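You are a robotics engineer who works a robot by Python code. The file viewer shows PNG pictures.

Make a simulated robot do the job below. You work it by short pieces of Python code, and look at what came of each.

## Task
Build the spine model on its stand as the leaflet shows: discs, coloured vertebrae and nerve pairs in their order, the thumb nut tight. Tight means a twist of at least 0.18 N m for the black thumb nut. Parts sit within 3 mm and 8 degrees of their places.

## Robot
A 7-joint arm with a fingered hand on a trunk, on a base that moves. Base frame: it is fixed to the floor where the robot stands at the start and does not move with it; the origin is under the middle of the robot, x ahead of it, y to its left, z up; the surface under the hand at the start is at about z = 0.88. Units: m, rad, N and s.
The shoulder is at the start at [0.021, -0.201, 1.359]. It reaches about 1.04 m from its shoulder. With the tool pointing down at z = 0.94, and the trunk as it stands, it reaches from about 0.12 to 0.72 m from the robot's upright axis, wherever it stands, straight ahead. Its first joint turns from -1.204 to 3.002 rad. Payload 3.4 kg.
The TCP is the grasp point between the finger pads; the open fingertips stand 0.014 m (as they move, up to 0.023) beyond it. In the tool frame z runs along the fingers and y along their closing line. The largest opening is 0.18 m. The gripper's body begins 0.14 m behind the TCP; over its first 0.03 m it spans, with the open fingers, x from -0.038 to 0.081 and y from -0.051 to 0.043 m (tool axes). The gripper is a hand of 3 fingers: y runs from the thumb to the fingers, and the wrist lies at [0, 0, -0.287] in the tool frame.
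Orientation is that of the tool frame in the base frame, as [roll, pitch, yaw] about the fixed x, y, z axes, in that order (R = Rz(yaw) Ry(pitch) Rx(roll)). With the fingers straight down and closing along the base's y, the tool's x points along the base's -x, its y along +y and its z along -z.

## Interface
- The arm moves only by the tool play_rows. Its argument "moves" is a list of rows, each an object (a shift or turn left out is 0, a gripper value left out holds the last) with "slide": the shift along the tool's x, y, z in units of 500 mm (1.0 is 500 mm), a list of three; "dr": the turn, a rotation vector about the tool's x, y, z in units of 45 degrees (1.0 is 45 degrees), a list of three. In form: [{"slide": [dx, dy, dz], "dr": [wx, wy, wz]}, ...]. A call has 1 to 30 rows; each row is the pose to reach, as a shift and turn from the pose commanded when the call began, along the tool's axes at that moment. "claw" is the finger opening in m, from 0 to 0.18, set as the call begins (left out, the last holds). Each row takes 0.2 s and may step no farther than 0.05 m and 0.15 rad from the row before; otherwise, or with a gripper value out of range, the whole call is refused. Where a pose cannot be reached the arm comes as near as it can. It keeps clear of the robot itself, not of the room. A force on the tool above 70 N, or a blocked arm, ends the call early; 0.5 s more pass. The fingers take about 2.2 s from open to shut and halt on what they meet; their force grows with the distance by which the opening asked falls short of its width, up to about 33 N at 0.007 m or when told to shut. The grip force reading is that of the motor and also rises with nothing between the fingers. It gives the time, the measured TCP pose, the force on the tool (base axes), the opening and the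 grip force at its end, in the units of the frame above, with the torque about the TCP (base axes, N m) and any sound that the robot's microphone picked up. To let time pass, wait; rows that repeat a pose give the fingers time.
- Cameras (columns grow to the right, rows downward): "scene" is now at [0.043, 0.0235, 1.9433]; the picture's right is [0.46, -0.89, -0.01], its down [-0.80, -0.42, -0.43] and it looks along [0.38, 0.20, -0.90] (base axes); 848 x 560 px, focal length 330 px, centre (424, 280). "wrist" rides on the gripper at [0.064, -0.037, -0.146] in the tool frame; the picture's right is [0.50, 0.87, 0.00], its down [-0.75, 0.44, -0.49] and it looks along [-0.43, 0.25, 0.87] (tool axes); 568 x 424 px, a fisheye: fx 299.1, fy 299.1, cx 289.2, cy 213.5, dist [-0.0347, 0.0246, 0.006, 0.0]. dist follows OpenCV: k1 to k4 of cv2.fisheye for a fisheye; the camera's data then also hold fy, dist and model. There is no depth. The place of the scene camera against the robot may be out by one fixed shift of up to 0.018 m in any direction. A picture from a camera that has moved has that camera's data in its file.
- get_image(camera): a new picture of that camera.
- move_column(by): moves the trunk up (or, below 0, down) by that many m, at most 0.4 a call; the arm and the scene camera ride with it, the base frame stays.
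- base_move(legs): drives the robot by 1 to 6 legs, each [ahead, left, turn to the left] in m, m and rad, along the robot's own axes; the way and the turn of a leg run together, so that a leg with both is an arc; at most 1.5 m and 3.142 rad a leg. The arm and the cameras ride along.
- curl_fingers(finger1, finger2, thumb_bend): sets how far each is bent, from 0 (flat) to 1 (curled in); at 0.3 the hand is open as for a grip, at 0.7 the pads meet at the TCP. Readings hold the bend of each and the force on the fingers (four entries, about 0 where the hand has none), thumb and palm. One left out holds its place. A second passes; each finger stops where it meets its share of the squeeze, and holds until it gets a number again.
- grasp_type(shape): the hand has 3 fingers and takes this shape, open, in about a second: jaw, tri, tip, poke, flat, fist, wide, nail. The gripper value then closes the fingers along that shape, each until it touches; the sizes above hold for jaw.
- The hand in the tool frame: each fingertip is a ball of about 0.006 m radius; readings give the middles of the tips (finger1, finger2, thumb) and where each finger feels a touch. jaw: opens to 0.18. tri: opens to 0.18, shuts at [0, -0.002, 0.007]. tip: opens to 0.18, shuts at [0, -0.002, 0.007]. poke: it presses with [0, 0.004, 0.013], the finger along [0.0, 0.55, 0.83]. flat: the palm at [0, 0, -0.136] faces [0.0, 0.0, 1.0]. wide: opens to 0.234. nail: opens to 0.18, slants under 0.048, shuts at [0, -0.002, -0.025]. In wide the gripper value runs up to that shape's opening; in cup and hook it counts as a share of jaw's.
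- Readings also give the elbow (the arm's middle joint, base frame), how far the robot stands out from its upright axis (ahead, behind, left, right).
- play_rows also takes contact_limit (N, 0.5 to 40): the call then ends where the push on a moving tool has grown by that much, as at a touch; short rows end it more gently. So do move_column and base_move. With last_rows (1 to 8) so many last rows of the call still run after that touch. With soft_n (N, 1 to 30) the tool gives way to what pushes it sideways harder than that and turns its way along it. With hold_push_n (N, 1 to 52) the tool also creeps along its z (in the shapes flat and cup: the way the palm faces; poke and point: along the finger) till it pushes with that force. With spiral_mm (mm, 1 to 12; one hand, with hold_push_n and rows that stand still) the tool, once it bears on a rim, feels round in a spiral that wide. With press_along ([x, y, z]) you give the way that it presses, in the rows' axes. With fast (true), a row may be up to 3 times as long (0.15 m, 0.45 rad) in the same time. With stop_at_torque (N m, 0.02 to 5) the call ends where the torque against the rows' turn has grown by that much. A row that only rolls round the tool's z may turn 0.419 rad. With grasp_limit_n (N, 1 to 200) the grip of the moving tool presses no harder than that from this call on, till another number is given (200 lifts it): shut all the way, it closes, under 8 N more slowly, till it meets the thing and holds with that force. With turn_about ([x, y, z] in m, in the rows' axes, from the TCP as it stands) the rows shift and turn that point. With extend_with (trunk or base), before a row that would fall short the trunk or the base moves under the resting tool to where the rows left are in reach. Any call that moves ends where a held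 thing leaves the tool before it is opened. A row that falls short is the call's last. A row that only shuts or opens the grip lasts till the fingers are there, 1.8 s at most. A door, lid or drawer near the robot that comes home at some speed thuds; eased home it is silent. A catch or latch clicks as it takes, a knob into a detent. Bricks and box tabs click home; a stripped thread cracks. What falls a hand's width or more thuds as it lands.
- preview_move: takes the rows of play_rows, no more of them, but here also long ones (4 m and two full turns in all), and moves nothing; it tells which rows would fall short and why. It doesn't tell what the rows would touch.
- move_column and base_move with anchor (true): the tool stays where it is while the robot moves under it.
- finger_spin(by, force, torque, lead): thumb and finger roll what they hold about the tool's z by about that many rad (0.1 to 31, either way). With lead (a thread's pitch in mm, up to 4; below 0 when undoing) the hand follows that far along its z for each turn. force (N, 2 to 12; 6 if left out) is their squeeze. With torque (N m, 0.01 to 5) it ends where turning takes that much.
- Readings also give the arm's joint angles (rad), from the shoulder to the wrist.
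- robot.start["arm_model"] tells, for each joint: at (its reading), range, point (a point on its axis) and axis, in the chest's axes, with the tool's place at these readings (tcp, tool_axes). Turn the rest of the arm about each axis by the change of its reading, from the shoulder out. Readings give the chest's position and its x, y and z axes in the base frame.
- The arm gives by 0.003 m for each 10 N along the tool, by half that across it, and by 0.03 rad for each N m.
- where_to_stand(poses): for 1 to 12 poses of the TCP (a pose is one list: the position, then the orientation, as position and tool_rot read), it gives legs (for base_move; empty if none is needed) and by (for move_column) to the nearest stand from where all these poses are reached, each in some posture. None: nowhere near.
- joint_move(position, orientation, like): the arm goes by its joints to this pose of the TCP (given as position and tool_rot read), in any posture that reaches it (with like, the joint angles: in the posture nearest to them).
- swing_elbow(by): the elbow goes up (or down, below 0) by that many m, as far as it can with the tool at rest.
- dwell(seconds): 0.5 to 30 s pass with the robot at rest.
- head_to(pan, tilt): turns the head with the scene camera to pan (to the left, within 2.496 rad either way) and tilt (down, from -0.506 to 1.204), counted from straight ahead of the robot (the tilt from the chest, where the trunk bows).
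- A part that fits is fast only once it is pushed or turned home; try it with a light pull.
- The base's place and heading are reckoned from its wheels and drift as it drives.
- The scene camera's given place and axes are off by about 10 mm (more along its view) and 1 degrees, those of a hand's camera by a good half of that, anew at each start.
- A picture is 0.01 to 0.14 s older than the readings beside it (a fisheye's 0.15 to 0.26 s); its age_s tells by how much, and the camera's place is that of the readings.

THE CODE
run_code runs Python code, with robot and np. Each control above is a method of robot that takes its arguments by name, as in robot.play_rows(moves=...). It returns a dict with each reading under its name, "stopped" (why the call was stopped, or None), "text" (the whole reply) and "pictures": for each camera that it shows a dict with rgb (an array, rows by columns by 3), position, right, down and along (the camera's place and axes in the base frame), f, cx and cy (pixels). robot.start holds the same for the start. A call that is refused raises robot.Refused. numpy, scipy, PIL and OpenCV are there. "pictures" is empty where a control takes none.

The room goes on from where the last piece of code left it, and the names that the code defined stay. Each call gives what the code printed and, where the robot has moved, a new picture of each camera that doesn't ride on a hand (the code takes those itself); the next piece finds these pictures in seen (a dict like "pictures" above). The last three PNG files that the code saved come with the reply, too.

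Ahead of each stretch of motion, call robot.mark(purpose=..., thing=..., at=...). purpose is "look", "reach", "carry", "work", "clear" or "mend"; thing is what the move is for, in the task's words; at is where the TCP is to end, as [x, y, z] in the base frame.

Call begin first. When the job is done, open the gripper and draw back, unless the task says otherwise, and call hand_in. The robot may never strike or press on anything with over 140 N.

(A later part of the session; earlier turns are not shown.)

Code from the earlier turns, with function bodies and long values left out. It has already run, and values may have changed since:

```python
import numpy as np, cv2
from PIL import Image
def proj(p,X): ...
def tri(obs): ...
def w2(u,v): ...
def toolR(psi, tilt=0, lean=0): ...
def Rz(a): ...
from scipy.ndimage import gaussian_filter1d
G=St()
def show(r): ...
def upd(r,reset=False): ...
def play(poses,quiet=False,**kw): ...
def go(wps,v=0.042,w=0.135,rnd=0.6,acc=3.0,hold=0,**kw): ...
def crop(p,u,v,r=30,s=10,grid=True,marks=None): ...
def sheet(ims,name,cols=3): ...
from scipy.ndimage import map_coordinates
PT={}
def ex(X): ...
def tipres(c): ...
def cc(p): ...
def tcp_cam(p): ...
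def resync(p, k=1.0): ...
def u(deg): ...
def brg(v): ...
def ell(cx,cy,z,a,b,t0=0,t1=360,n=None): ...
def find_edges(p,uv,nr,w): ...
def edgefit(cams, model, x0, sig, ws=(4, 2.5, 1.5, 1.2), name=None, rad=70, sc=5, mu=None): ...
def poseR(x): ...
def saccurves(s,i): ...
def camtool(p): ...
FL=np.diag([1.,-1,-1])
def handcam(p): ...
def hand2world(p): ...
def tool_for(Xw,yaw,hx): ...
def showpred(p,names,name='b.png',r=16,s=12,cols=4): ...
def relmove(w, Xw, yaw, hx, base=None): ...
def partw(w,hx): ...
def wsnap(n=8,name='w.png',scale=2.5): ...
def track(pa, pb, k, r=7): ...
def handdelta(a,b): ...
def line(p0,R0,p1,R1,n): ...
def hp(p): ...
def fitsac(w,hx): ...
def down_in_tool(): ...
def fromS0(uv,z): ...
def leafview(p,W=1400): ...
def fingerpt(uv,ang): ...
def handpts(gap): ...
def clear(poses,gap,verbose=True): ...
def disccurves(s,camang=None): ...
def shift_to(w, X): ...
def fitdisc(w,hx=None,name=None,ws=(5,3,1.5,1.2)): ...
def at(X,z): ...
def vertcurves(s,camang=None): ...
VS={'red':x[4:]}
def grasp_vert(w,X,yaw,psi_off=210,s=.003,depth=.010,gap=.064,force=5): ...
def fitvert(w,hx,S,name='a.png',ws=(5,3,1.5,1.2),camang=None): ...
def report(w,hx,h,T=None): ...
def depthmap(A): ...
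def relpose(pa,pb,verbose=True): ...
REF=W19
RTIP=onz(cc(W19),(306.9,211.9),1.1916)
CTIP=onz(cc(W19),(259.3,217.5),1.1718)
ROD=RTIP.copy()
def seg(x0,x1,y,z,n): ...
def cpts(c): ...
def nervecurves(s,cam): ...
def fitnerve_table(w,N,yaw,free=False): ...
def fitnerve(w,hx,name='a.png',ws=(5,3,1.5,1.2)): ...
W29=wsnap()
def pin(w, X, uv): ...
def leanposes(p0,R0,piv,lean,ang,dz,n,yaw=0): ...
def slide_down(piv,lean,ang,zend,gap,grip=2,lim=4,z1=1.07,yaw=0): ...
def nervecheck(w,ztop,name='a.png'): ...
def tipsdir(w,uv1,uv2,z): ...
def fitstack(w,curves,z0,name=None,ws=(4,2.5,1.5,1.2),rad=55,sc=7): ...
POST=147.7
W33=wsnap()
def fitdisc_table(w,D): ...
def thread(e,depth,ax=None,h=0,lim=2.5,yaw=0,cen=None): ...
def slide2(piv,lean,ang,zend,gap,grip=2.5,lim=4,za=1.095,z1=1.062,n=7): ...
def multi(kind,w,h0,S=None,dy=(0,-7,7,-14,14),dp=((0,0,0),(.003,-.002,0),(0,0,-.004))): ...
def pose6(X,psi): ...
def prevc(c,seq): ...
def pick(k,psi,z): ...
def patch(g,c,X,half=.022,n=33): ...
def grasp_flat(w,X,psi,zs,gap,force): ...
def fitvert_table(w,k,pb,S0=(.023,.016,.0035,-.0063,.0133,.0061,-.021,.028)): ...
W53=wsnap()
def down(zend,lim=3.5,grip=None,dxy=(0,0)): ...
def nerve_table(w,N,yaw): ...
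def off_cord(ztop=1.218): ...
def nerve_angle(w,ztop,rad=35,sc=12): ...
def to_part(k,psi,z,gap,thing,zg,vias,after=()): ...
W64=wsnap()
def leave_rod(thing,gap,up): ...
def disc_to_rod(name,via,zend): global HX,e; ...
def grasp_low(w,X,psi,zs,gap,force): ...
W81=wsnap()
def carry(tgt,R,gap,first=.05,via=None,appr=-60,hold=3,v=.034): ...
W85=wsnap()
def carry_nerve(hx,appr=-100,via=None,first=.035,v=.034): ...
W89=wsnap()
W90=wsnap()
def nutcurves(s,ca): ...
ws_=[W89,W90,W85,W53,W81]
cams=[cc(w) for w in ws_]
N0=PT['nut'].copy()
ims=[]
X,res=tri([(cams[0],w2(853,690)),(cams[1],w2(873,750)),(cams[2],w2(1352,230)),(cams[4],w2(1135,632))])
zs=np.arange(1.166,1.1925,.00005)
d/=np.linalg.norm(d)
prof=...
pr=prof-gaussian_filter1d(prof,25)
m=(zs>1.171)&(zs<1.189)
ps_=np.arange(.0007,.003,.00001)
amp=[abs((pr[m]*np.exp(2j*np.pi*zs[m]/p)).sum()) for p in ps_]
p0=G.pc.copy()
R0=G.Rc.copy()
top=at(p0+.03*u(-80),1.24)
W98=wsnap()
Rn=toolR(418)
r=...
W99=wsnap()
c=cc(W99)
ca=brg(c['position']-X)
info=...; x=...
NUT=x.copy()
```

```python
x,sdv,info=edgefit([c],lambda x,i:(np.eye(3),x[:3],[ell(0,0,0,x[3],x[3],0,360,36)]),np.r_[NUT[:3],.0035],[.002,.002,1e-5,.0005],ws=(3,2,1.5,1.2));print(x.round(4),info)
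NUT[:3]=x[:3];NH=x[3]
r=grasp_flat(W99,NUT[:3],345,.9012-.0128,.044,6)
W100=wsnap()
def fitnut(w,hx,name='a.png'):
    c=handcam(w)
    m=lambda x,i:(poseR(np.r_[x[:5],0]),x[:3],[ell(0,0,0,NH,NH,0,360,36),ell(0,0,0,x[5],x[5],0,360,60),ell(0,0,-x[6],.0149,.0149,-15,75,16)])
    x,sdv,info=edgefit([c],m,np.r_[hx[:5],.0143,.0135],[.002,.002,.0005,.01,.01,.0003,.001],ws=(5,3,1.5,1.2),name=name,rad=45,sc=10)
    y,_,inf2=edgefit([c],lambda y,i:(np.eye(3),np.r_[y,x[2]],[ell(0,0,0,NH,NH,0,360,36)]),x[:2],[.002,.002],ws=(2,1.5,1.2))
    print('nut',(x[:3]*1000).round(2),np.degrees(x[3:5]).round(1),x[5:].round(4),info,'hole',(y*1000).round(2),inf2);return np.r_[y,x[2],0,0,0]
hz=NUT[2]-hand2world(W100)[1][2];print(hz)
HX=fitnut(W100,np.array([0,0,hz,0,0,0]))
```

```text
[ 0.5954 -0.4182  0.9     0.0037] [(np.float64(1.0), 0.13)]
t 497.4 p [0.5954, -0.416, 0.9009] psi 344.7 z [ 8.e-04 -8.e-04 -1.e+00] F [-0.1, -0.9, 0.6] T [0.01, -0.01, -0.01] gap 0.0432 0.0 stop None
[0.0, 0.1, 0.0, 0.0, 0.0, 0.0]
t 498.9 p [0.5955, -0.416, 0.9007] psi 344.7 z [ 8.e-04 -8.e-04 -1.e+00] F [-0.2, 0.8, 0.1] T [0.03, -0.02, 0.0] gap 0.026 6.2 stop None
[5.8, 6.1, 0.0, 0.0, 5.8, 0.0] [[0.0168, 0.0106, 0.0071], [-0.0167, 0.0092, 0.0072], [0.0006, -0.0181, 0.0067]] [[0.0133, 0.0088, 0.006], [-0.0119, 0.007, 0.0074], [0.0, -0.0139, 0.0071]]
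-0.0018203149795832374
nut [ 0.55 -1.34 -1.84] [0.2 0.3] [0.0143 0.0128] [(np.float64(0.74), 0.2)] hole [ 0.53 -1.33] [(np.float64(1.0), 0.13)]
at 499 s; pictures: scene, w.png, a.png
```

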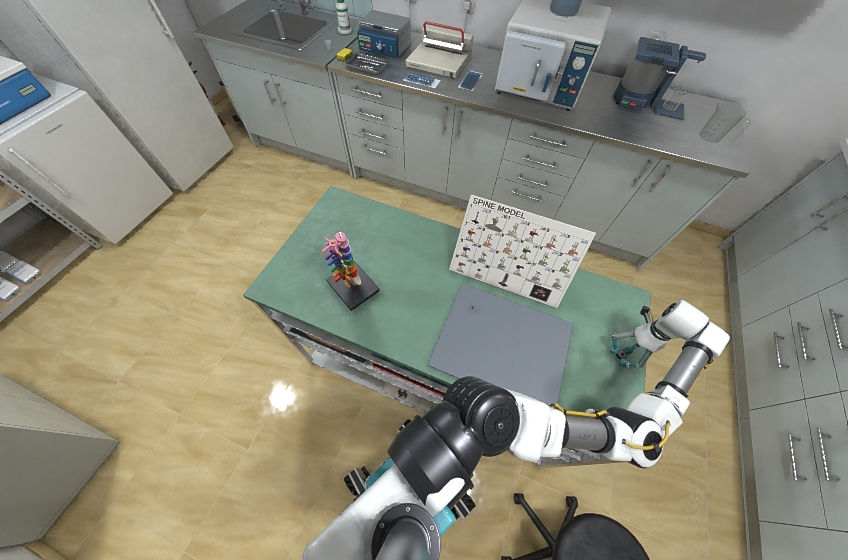

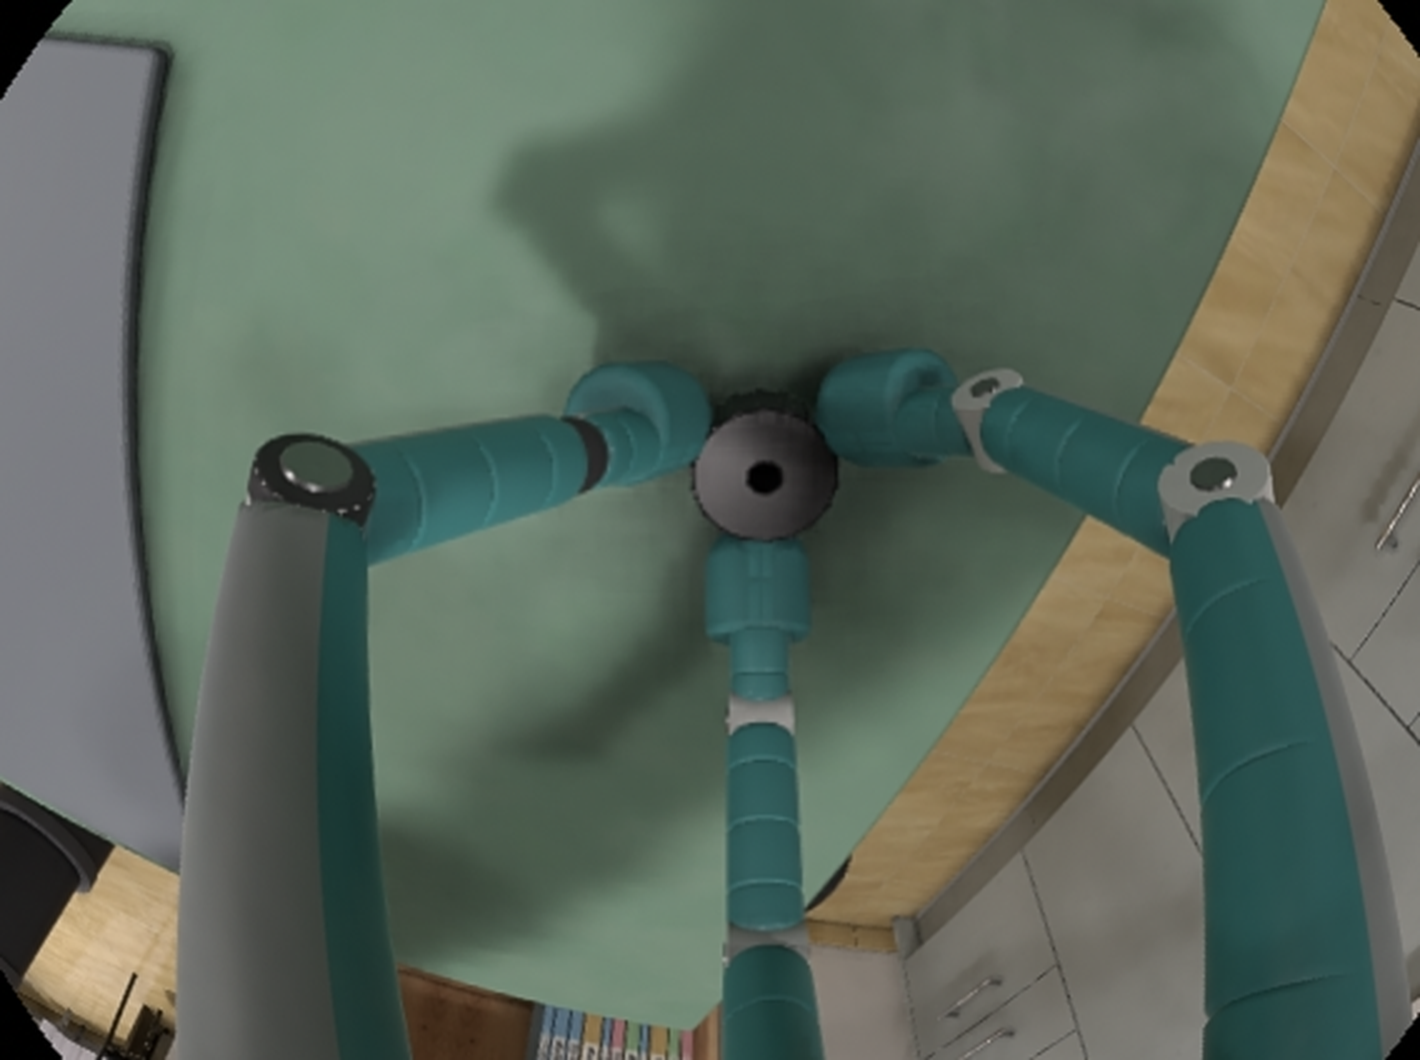

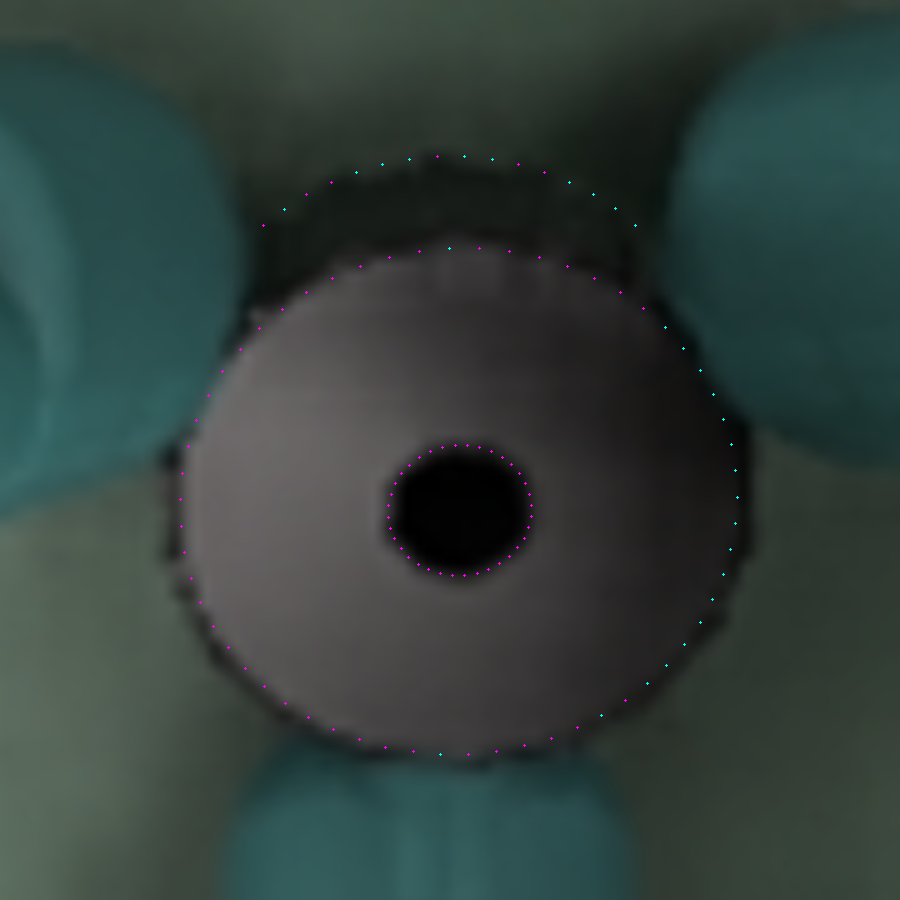

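```python
HNUT=.018
R=toolR(418);tgt=RTIP+[0,0,HNUT+.006]-(R@FL)@HX[:3]
robot.mark(purpose='carry',thing='thumb nut',at=[float(ROD[0]),float(ROD[1]),1.205])
r=carry(tgt,R,.027,first=.035,appr=-92,via=[(np.array([.59,-.15,.985]),toolR(362)),(np.array([.585,.17,1.08]),toolR(395))])
print(r['joint angles'],r["joints allow a turn about the tool's z of"] if "joints allow a turn about the tool's z of" in r else '',r['finger forces'])
W101=wsnap();HX=fitnut(W101,HX);relpose(W29,W101);e=report(W101,HX,HNUT);showpred(W101,['RT','CT'])
```

```text
clear {'rod': 0.02, 'cord': 0.033, 'leaf': 0.127, 'table': 0.013}
every row is in reach 30 0.039
t 507.0 p [0.5795, 0.5367, 1.2165] psi 58.1 z [-0.0022  0.0014 -1.    ] F [-0.4, 0.1, -0.4] T [-0.04, 0.0, 0.0] gap 0.0256 5.7 stop None
[-1.025, 2.475, 0.922, 1.087, -1.072, 1.524, -1.304] [4.363, -1.571] [5.5, 5.3, 0.0, 0.1, 5.2, 0.0]
nut [ 0.7  -1.15 -1.67] [-0.2 -0.3] [0.0151 0.0128] [(np.float64(0.75), 0.25)] hole [ 0.74 -1.09] [(np.float64(1.0), 0.21)]
relpose n 101 42 med 0.33 0.57 d [ 0.2  2.  -0.4  0.   0.9 -1.2] sd [0.21 0.14 0.2  0.2  0.2  0.15]
offset [ 0.29 -1.42  5.42] axis [0.003 0.001 1.   ] yaw 57.9 hand-cmd [ 0.4 -1.7 -0.8]
RT [302.8 171. ]; CT [262.6 139.4];
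at 507 s; pictures: scene, w.png, a.png, b.png
```

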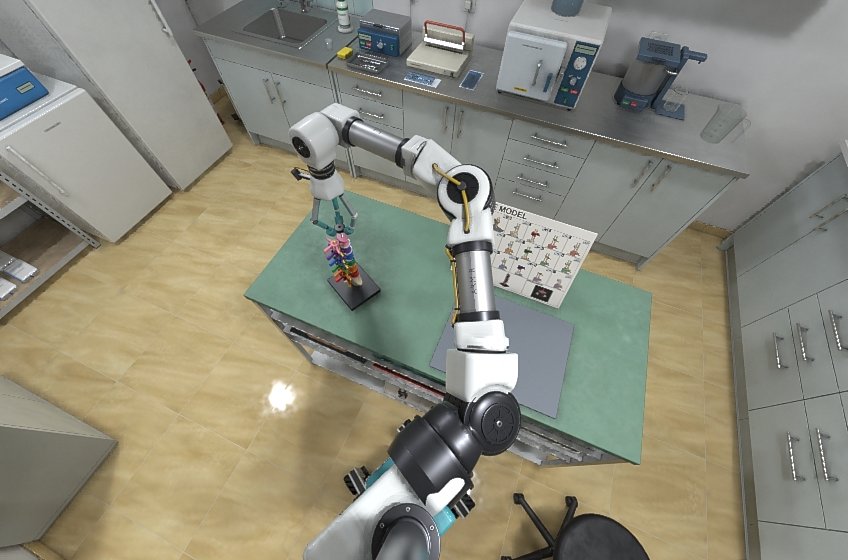

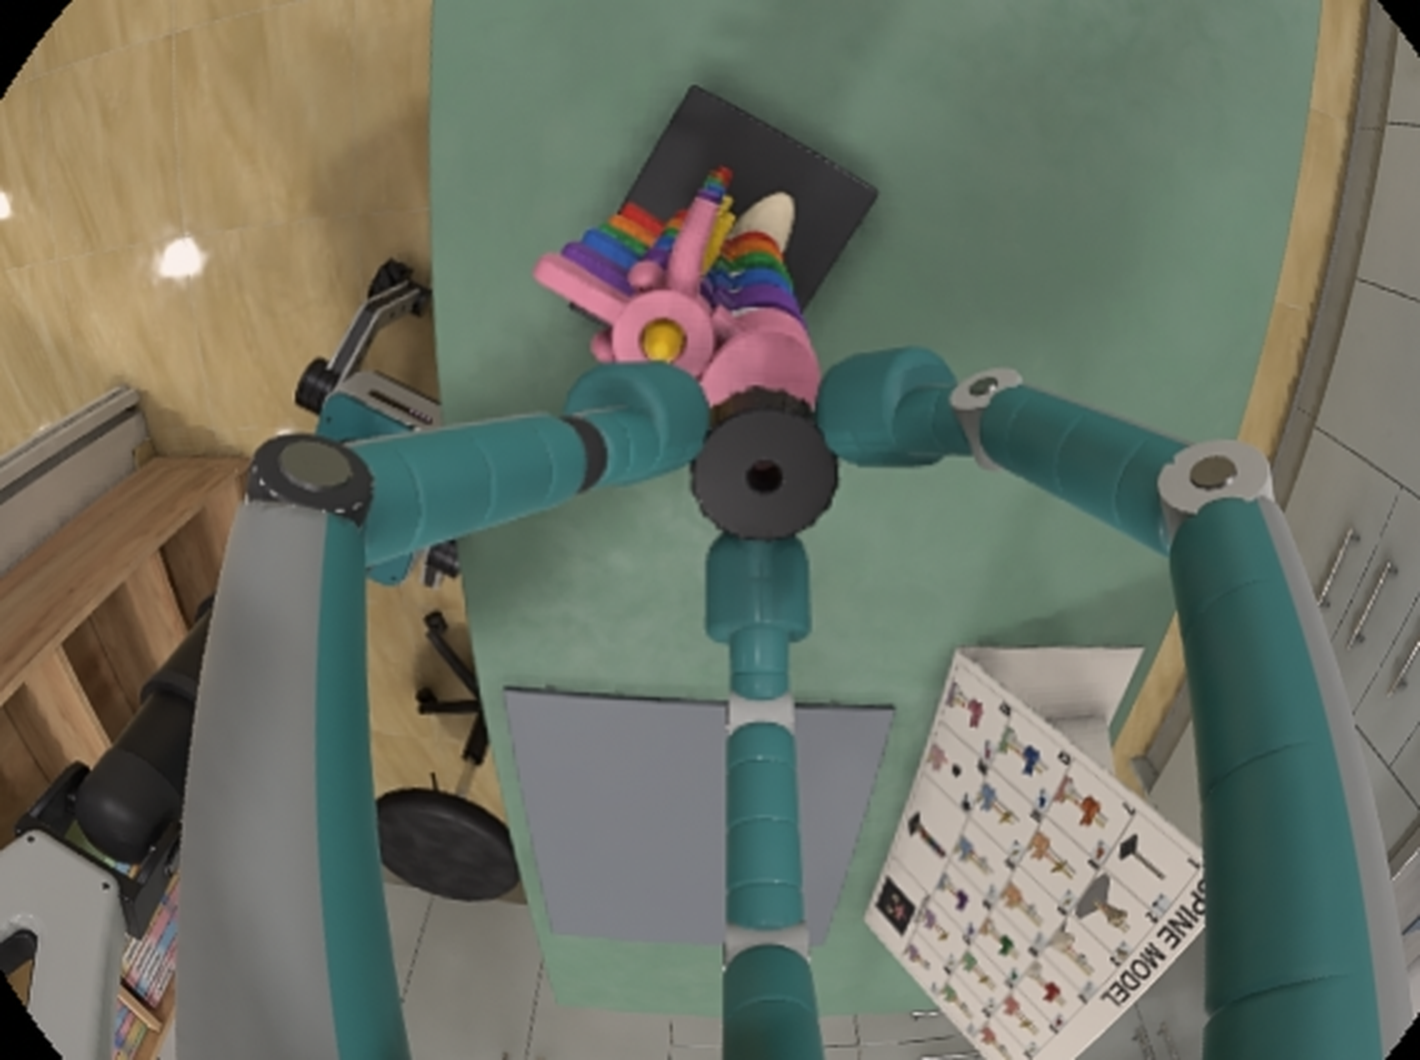

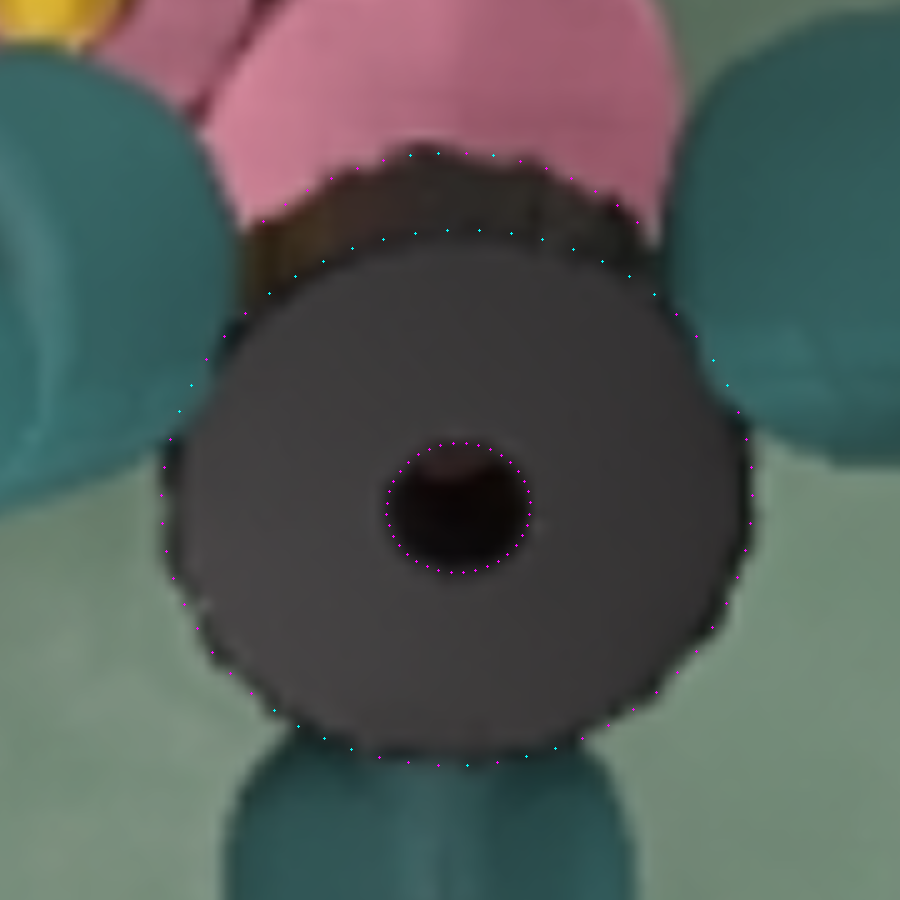

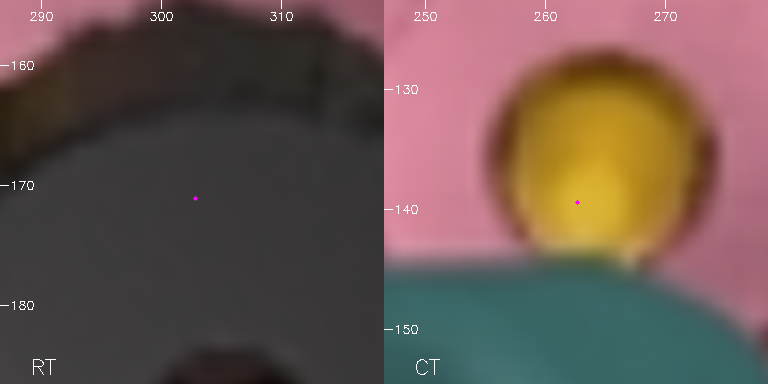

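```python
d0=W101['d'].copy();pin(W101,CTIP,(263.3,140.0));e2=report(W101,HX,HNUT);e=(e+e2)/2;print(e)
p0=G.pc.copy();R0=G.Rc.copy();cxy=-np.array([e[0],e[1],0]);g=e[2]
zs=[.001,g*.5,g-.001]+list(g+np.arange(.0005,.0066,.0015))+list(g+np.arange(.009,.0225,.002))
ZTIP=p0[2]-g
r=play([(p0+cxy+[0,0,-z],R0) for z in zs],contact_limit=2.5)
print('on rod by',ZTIP-G.pc[2],r['finger forces'],r['fingertips'])
W102=wsnap();HX2=fitnut(W102,HX);relpose(W101,W102);e3=report(W102,HX2,HNUT)
```

```text
pin [-0.4   0.42  0.  ]
offset [-0.11 -1.01  5.42] axis [0.003 0.001 1.   ] yaw 57.9 hand-cmd [ 0.  -1.3 -0.8]
[ 8.92632003e-05 -1.21436339e-03  5.41652770e-03]
time_s: 509.2
position: [0.5789, 0.5383, 1.2077]
tool_rot: [-3.139, 0.0, 1.014]
ft_force: [0.8, 0.1, 0.2]
wrist_torque: [0.01, 0.0, -0.04]
finger_gap: 0.0257
finger_force: 6.1
shape: tip
bend: [0.64, 0.65, 0.64]
finger forces: [5.9, 5.6, 0.1, 0.0, 5.2, 0.1]
fingertips: [[0.0168, 0.0106, 0.0071], [-0.0148, 0.0088, 0.0065], [0.0006, -0.0181, 0.0067]]
touch: [[0.0143, 0.0082, 0.0065], [-0.0123, 0.0073, 0.0075], [0.0002, -0.0146, 0.0069]]
joint angles: [-1.035, 2.475, 0.913, 1.094, -1.072, 1.504, -1.3]
elbow: [0.5063, 0.1863, 1.5061]
joints allow a turn about the tool's z of: [4.363, -1.571]
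trunk travel left (down, up): [-0.467, 0.075]
robot x, y, heading: [-0.0103, 0.1539, 1.012]
stands out: [0.727, 0.287, 0.261, 0.509]
chest position: [-0.0011, 0.1522, 1.3608]
chest axes: [[0.532, 0.8467, -0.0062], [-0.8467, 0.532, 0.0047], [0.0073, 0.0027, 1.0]]
head pan, tilt: [-0.719, 1.051]
stopped in row 9: the force on the tool changed by as much as was asked; the commanded pose now lies on the row's line, as far along as the tool got
t 509.2 p [0.5789, 0.5383, 1.2077] psi 58.1 z [-0.0022  0.0014 -1.    ] F [0.8, 0.1, 0.2] T [0.01, 0.0, -0.04] gap 0.0257 6.1 stop stopped in row 9: the force on the tool changed by as much as was asked; the commanded pose now lies on the row's line, as far along as the tool got
on rod by 0.004322616654452105 [5.9, 5.6, 0.1, 0.0, 5.2, 0.1] [[0.0168, 0.0106, 0.0071], [-0.0148, 0.0088, 0.0065], [0.0006, -0.0181, 0.0067]]
nut [ 0.51 -1.13 -1.59] [-0.2  0.1] [0.0152 0.0125] [(np.float64(0.77), 0.27)] hole [ 0.58 -1.11] [(np.float64(1.0), 0.19)]
relpose n 135 122 med 0.46 0.67 d [-0.3  0.8 -2.3  1.2  0.8 -0.8] sd [0.14 0.13 0.07 0.07 0.09 0.08]
offset [-0.19 -0.09 -4.73] axis [0.002 0.002 1.   ] yaw 57.9 hand-cmd [ 0.7 -1.3 -1.2]
at 509 s; pictures: scene, w.png, a.png
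```

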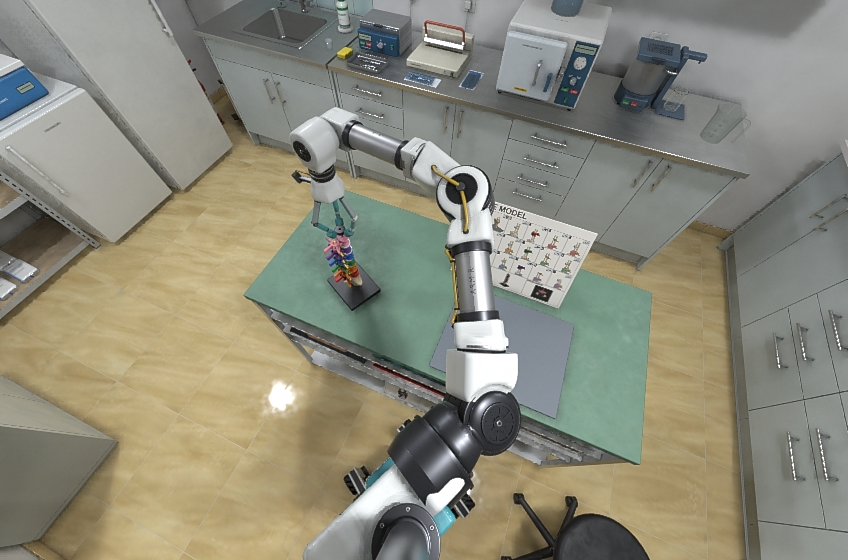

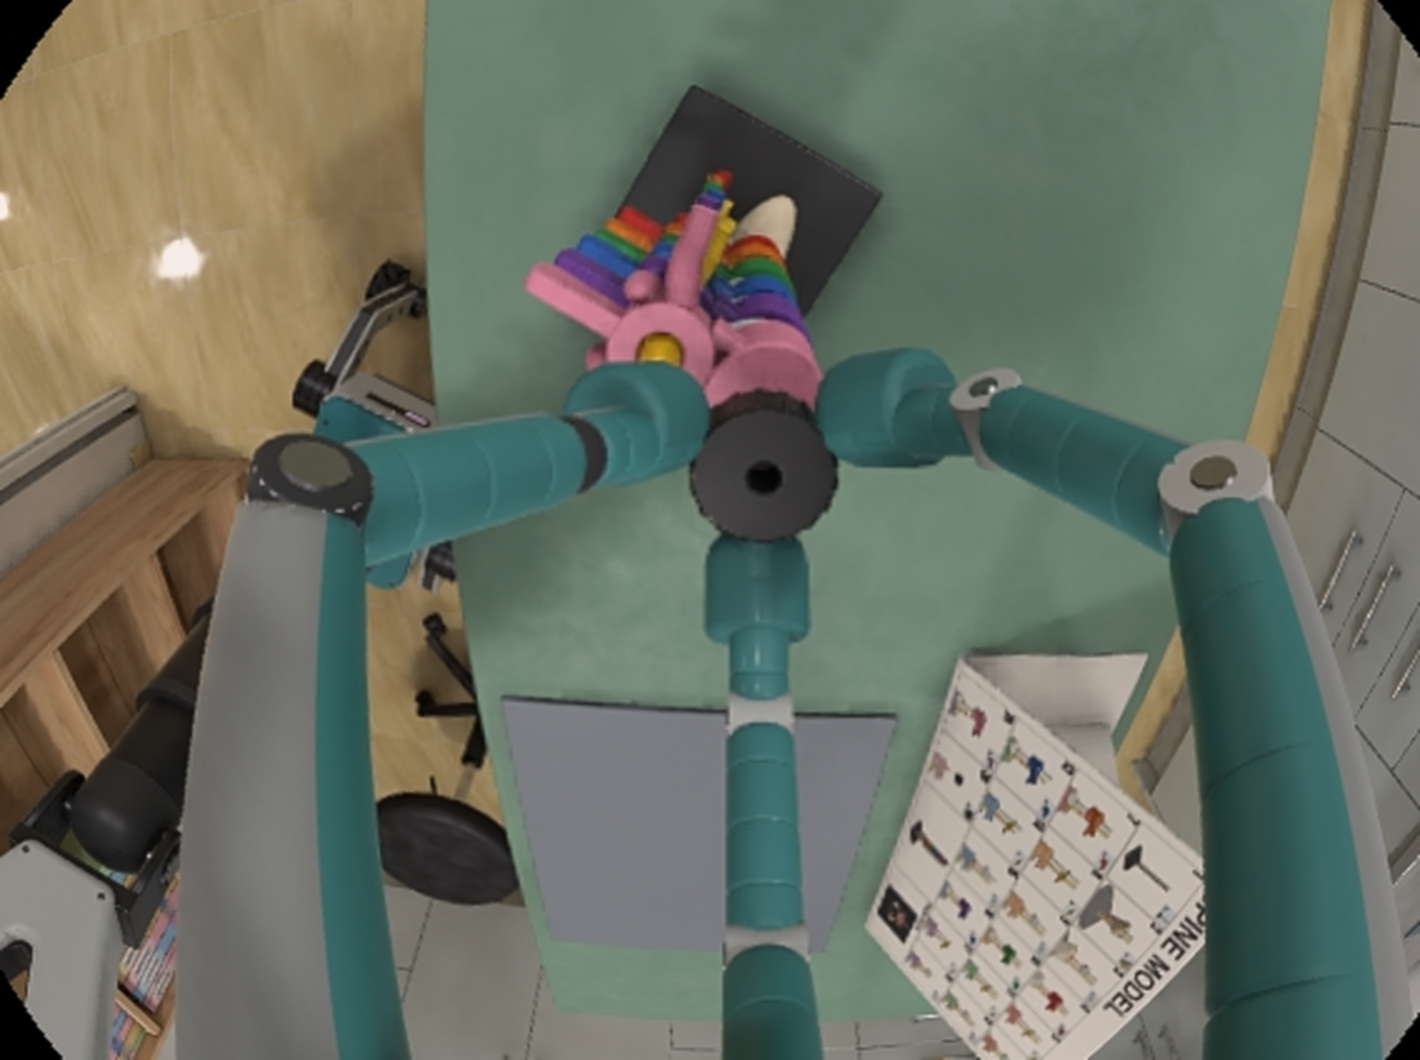

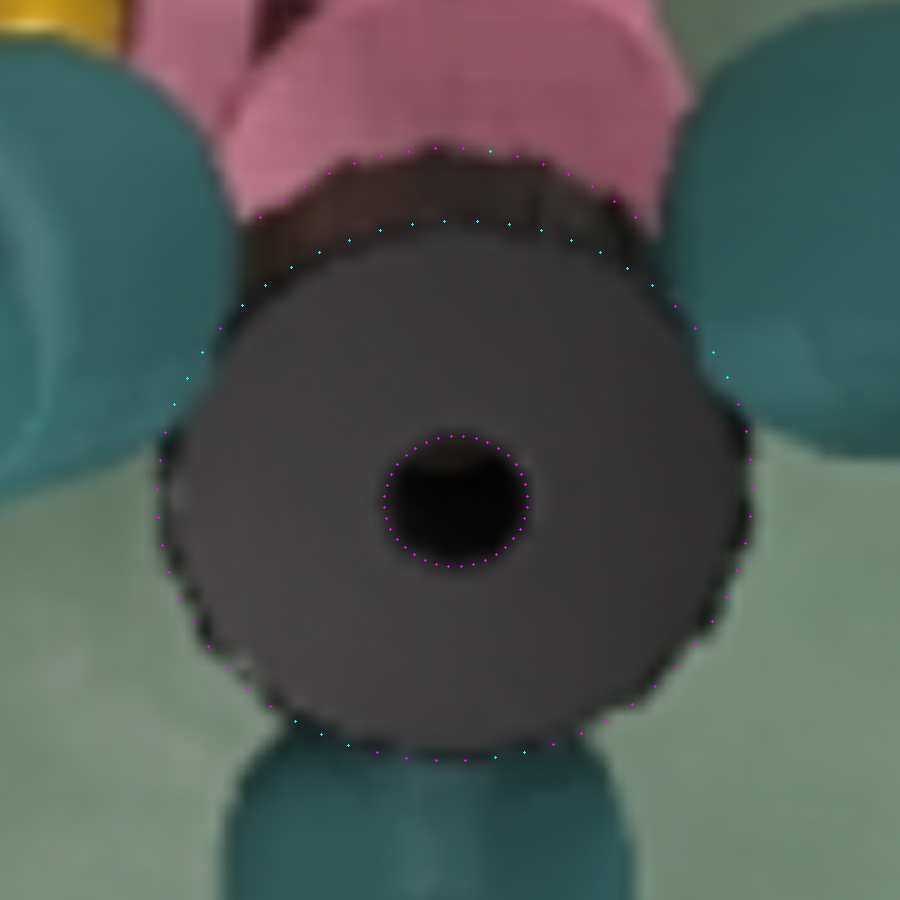

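```python
robot.mark(purpose='work',thing='thumb nut',at=[float(ROD[0]),float(ROD[1]),1.189])
still=dict(slide=[0,0,0],dr=[0,0,0])
z0=G.r['position'][2]
r=robot.play_rows(moves=[still]*3,hold_push_n=2.5);upd(r,True);show(r)
if z0-r['position'][2]<.002:
    W103=wsnap(name=None)
    r=robot.finger_spin(by=6.3,force=5,torque=0.1,lead=1.0);upd(r,True);print(r['text'])
W104=wsnap()
```

```text
t 510.2 p [0.5792, 0.5381, 1.2047] psi 58.1 z [-0.0022  0.0014 -1.    ] F [-0.3, -1.0, 0.2] T [0.01, 0.01, 0.02] gap 0.0257 6.4 stop None
at 510 s; pictures: scene, w.png
```

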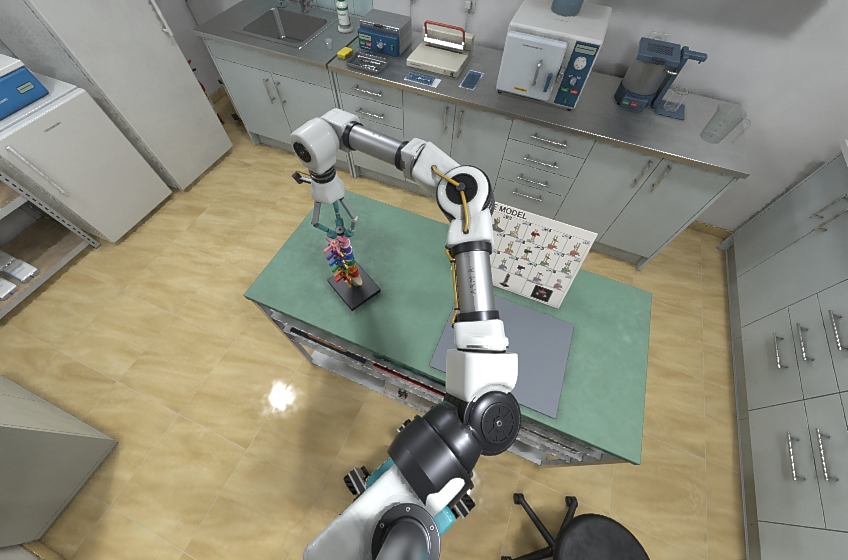

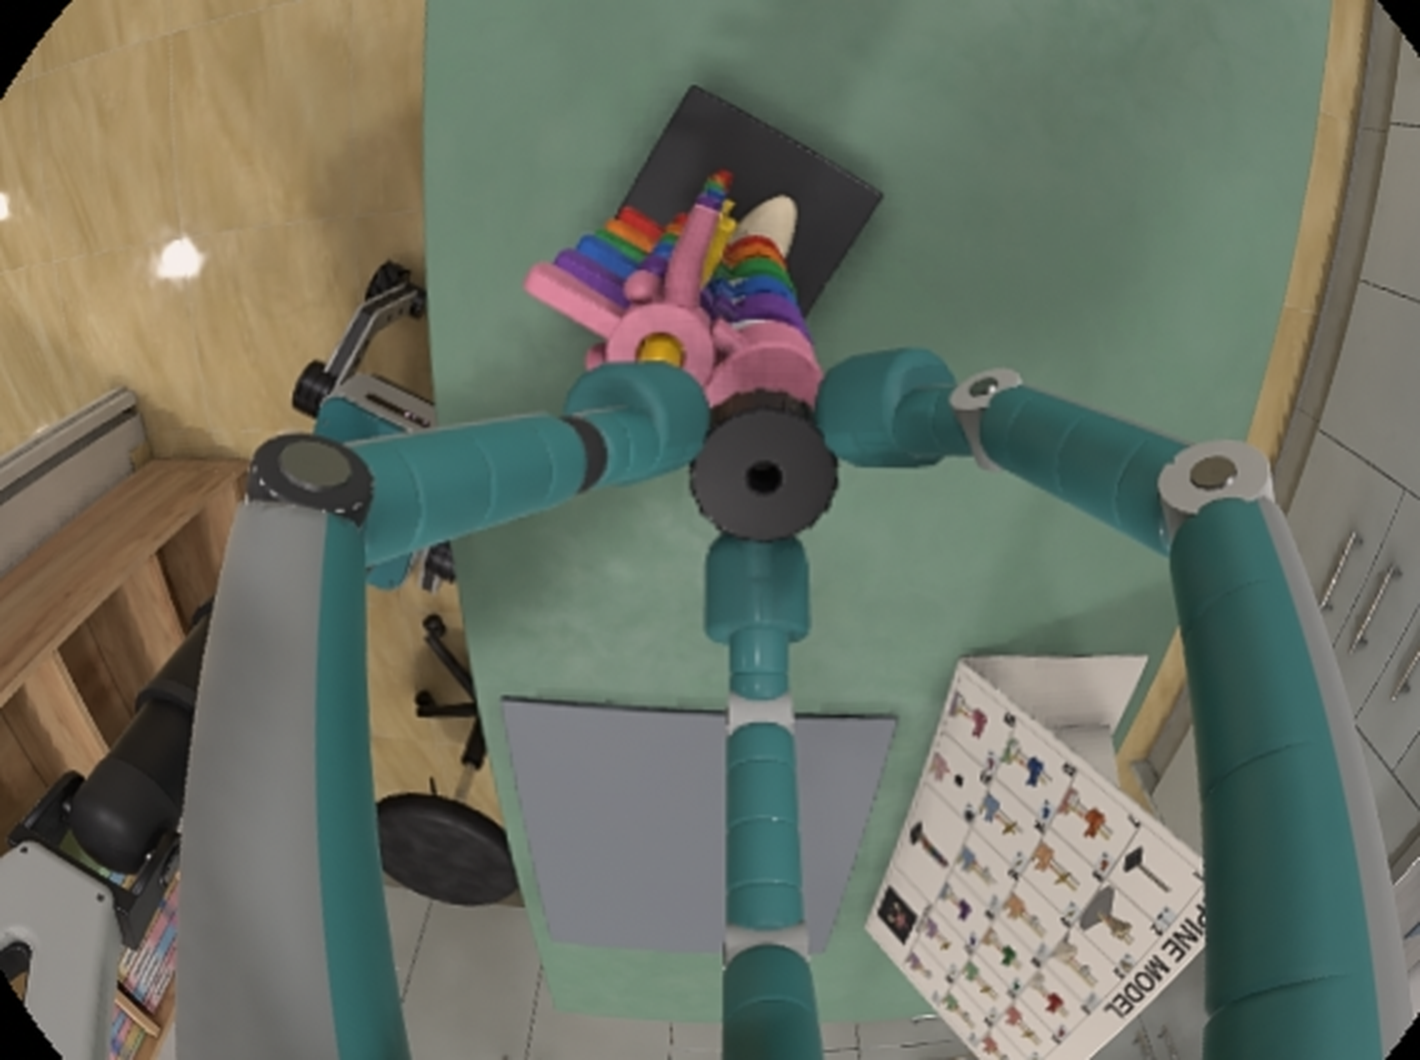

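```python
print(G.r['text'])
HX2=fitnut(W104,HX,name=None);relpose(W102,W104);e3=report(W104,HX2,HNUT)
```

```text
time_s: 510.2
position: [0.5792, 0.5381, 1.2047]
tool_rot: [-3.139, 0.0, 1.014]
ft_force: [-0.3, -1.0, 0.2]
mean force: [0.01, -0.3, -0.32]
wrist_torque: [0.01, 0.01, 0.02]
finger_gap: 0.0257
finger_force: 6.4
shape: tip
bend: [0.64, 0.65, 0.64]
finger forces: [5.7, 5.6, 0.0, 0.0, 5.4, 0.0]
fingertips: [[0.0168, 0.0106, 0.0071], [-0.0148, 0.0088, 0.0065], [0.0006, -0.0181, 0.0067]]
touch: [[0.0143, 0.0084, 0.0063], [-0.0121, 0.0068, 0.0065], [0.0003, -0.0134, 0.0069]]
joint angles: [-1.037, 2.473, 0.913, 1.098, -1.072, 1.501, -1.299]
elbow: [0.5046, 0.1853, 1.5081]
joints allow a turn about the tool's z of: [4.363, -1.745]
trunk travel left (down, up): [-0.467, 0.075]
robot x, y, heading: [-0.0103, 0.154, 1.012]
stands out: [0.727, 0.286, 0.261, 0.509]
chest position: [-0.001, 0.1523, 1.3608]
chest axes: [[0.5319, 0.8468, -0.0063], [-0.8467, 0.532, 0.0048], [0.0074, 0.0028, 1.0]]
head pan, tilt: [-0.719, 1.051]
nut [ 0.55 -1.13 -1.56] [ 0.  -0.1] [0.0152 0.0126] [(np.float64(0.75), 0.26)] hole [ 0.59 -1.13] [(np.float64(1.0), 0.16)]
relpose n 145 161 med 0.44 0.58 d [-2.8  1.3 -1.7  1.   0.  -0.6] sd [0.08 0.05 0.04 0.04 0.06 0.05]
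offset [-0.25 -0.28 -5.8 ] axis [0.003 0.001 1.   ] yaw 57.9 hand-cmd [ 0.4 -1.3  0.7]
at 510 s; pictures: none, as the robot has not moved
```

```python
p0=G.pc.copy();R0=G.Rc.copy()
r=play([(p0+[0,0,-z],R0) for z in np.arange(.001,.0171,.0012)],contact_limit=3.5)
W105=wsnap();HX2=fitnut(W105,HX);relpose(W104,W105);e3=report(W105,HX2,HNUT)
```

```text
time_s: 513.4
position: [0.5797, 0.5378, 1.1932]
tool_rot: [-3.139, 0.0, 1.014]
ft_force: [1.6, 0.6, 2.7]
wrist_torque: [0.03, -0.02, -0.03]
finger_gap: 0.0256
finger_force: 6.1
shape: tip
bend: [0.64, 0.65, 0.64]
finger forces: [6.7, 5.3, 0.0, 0.1, 5.1, 0.0]
fingertips: [[0.0168, 0.0106, 0.0071], [-0.0151, 0.01, 0.0068], [0.0006, -0.0181, 0.0067]]
touch: [[0.0135, 0.0082, 0.007], [-0.0116, 0.0082, 0.007], [-0.0001, -0.0136, 0.0068]]
joint angles: [-1.049, 2.47, 0.902, 1.112, -1.073, 1.477, -1.295]
elbow: [0.511, 0.1858, 1.5028]
joints allow a turn about the tool's z of: [4.363, -1.745]
trunk travel left (down, up): [-0.467, 0.075]
robot x, y, heading: [-0.0103, 0.1539, 1.012]
stands out: [0.727, 0.287, 0.261, 0.511]
chest position: [-0.0013, 0.152, 1.3608]
chest axes: [[0.5319, 0.8468, -0.006], [-0.8468, 0.532, 0.0048], [0.0072, 0.0025, 1.0]]
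head pan, tilt: [-0.719, 1.051]
stopped in row 14: the force on the tool changed by as much as was asked; the commanded pose now lies on the row's line, as far along as the tool got
t 513.4 p [0.5797, 0.5378, 1.1932] psi 58.1 z [-0.0022  0.0014 -1.    ] F [1.6, 0.6, 2.7] T [0.03, -0.02, -0.03] gap 0.0256 6.1 stop stopped in row 14: the force on the tool changed by as much as was asked; the commanded pose now lies on the row's line, as far along as the tool got
nut [ 0.12 -1.71 -1.55] [ 0.  -0.1] [0.0151 0.0125] [(np.float64(0.64), 0.29)] hole [ 0.26 -1.59] [(np.float64(0.86), 0.22)]
relpose n 120 122 med 0.43 0.61 d [-0.6  1.6 -1.8  0.4  1.5 -1.8] sd [0.15 0.15 0.08 0.08 0.1  0.09]
offset [ -0.19  -1.04 -18.78] axis [0.002 0.    1.   ] yaw 57.9 hand-cmd [-0.3 -1.2 -0.8]
at 513 s; pictures: scene, w.png, a.png
```

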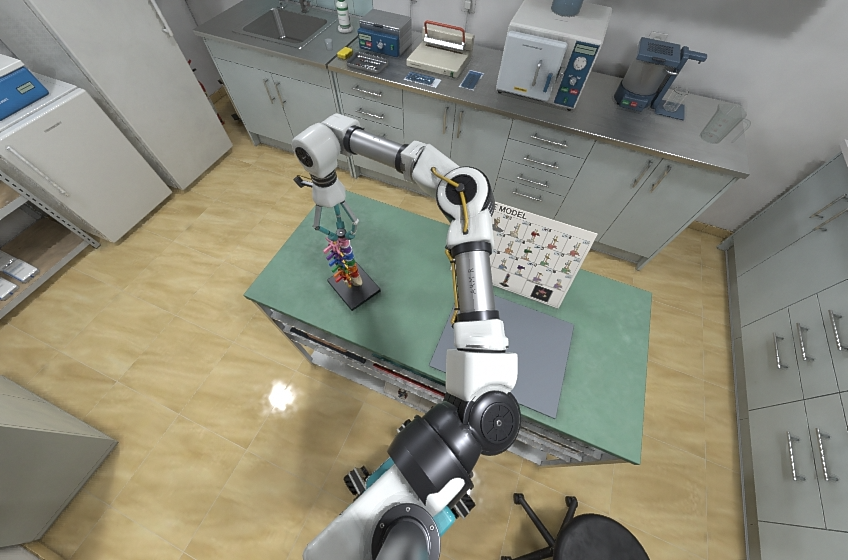

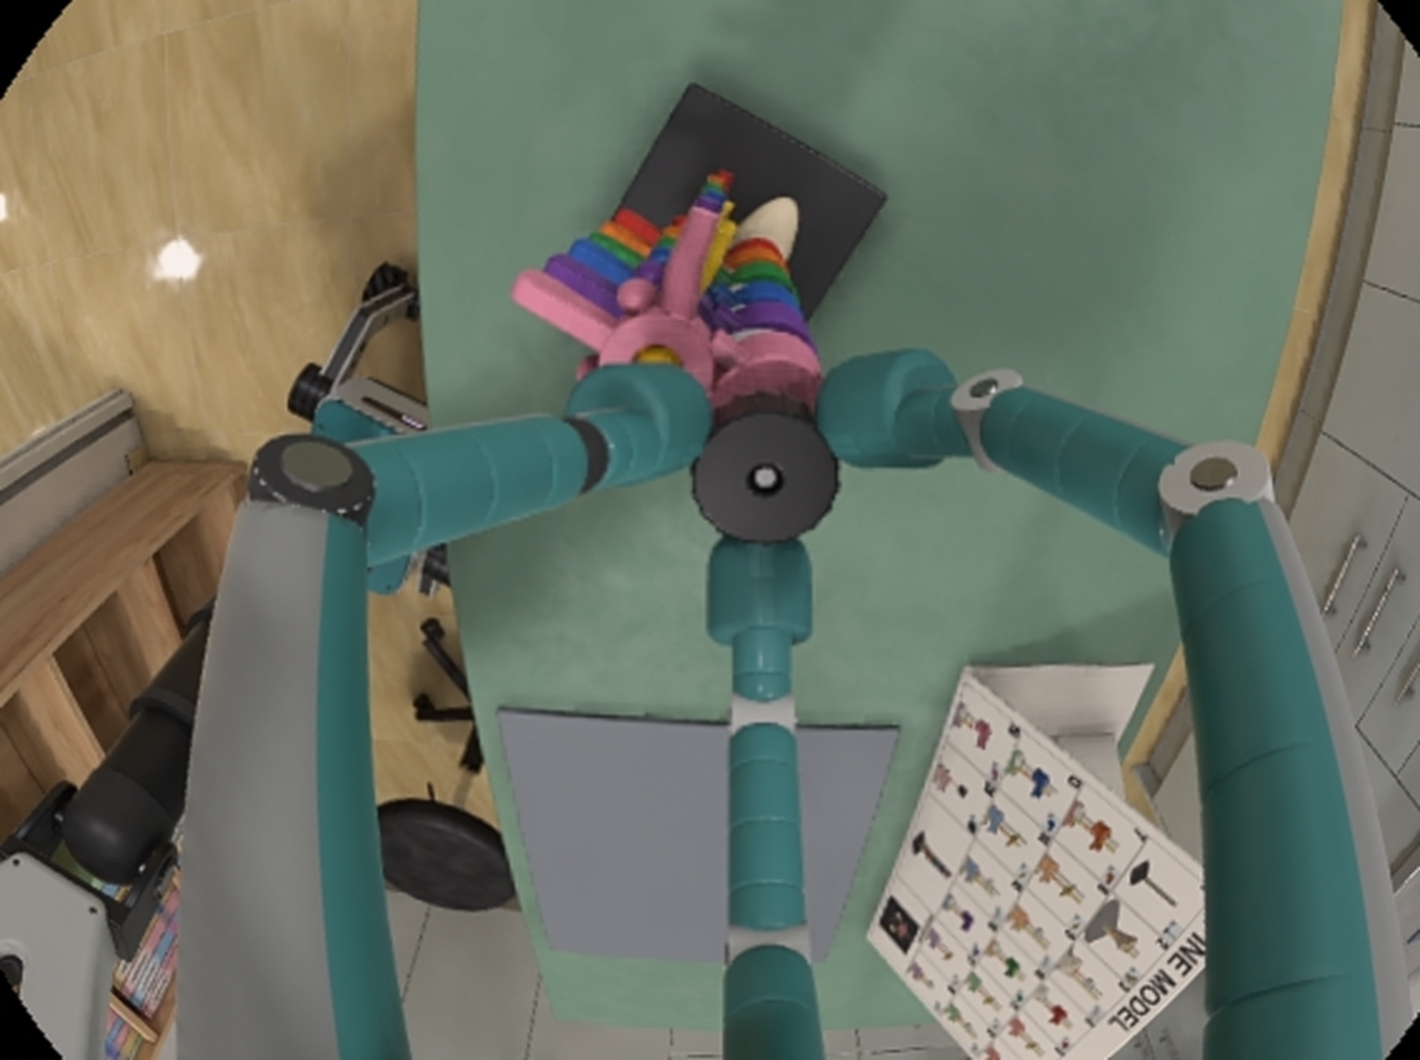

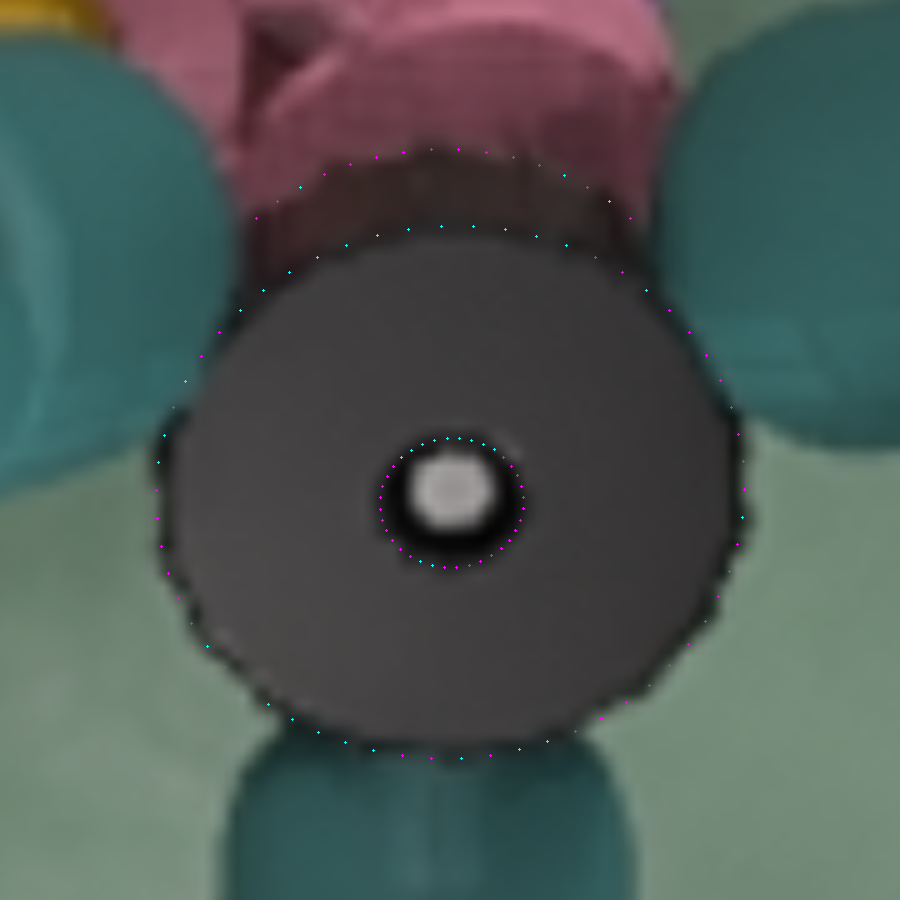

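```python
import inspect
print(G.pc, G.Rc)
print(G.r['text'])
w=wsnap()
from PIL import Image
Image.fromarray(w['rgb']).resize((1136,848)).save('now.png')
```

```text
[0.5797 0.5378 1.1932] [[ 0.52846915  0.84894965 -0.00220104]
 [ 0.84895251 -0.52846737  0.00137014]
 [ 0.         -0.00259265 -0.99999664]]
time_s: 513.4
position: [0.5797, 0.5378, 1.1932]
tool_rot: [-3.139, 0.0, 1.014]
ft_force: [1.6, 0.6, 2.7]
wrist_torque: [0.03, -0.02, -0.03]
finger_gap: 0.0256
finger_force: 6.1
shape: tip
bend: [0.64, 0.65, 0.64]
finger forces: [6.7, 5.3, 0.0, 0.1, 5.1, 0.0]
fingertips: [[0.0168, 0.0106, 0.0071], [-0.0151, 0.01, 0.0068], [0.0006, -0.0181, 0.0067]]
touch: [[0.0135, 0.0082, 0.007], [-0.0116, 0.0082, 0.007], [-0.0001, -0.0136, 0.0068]]
joint angles: [-1.049, 2.47, 0.902, 1.112, -1.073, 1.477, -1.295]
elbow: [0.511, 0.1858, 1.5028]
joints allow a turn about the tool's z of: [4.363, -1.745]
trunk travel left (down, up): [-0.467, 0.075]
robot x, y, heading: [-0.0103, 0.1539, 1.012]
stands out: [0.727, 0.287, 0.261, 0.511]
chest position: [-0.0013, 0.152, 1.3608]
chest axes: [[0.5319, 0.8468, -0.006], [-0.8468, 0.532, 0.0048], [0.0072, 0.0025, 1.0]]
head pan, tilt: [-0.719, 1.051]
stopped in row 14: the force on the tool changed by as much as was asked; the commanded pose now lies on the row's line, as far along as the tool got
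at 513 s; pictures: w.png, now.png
```

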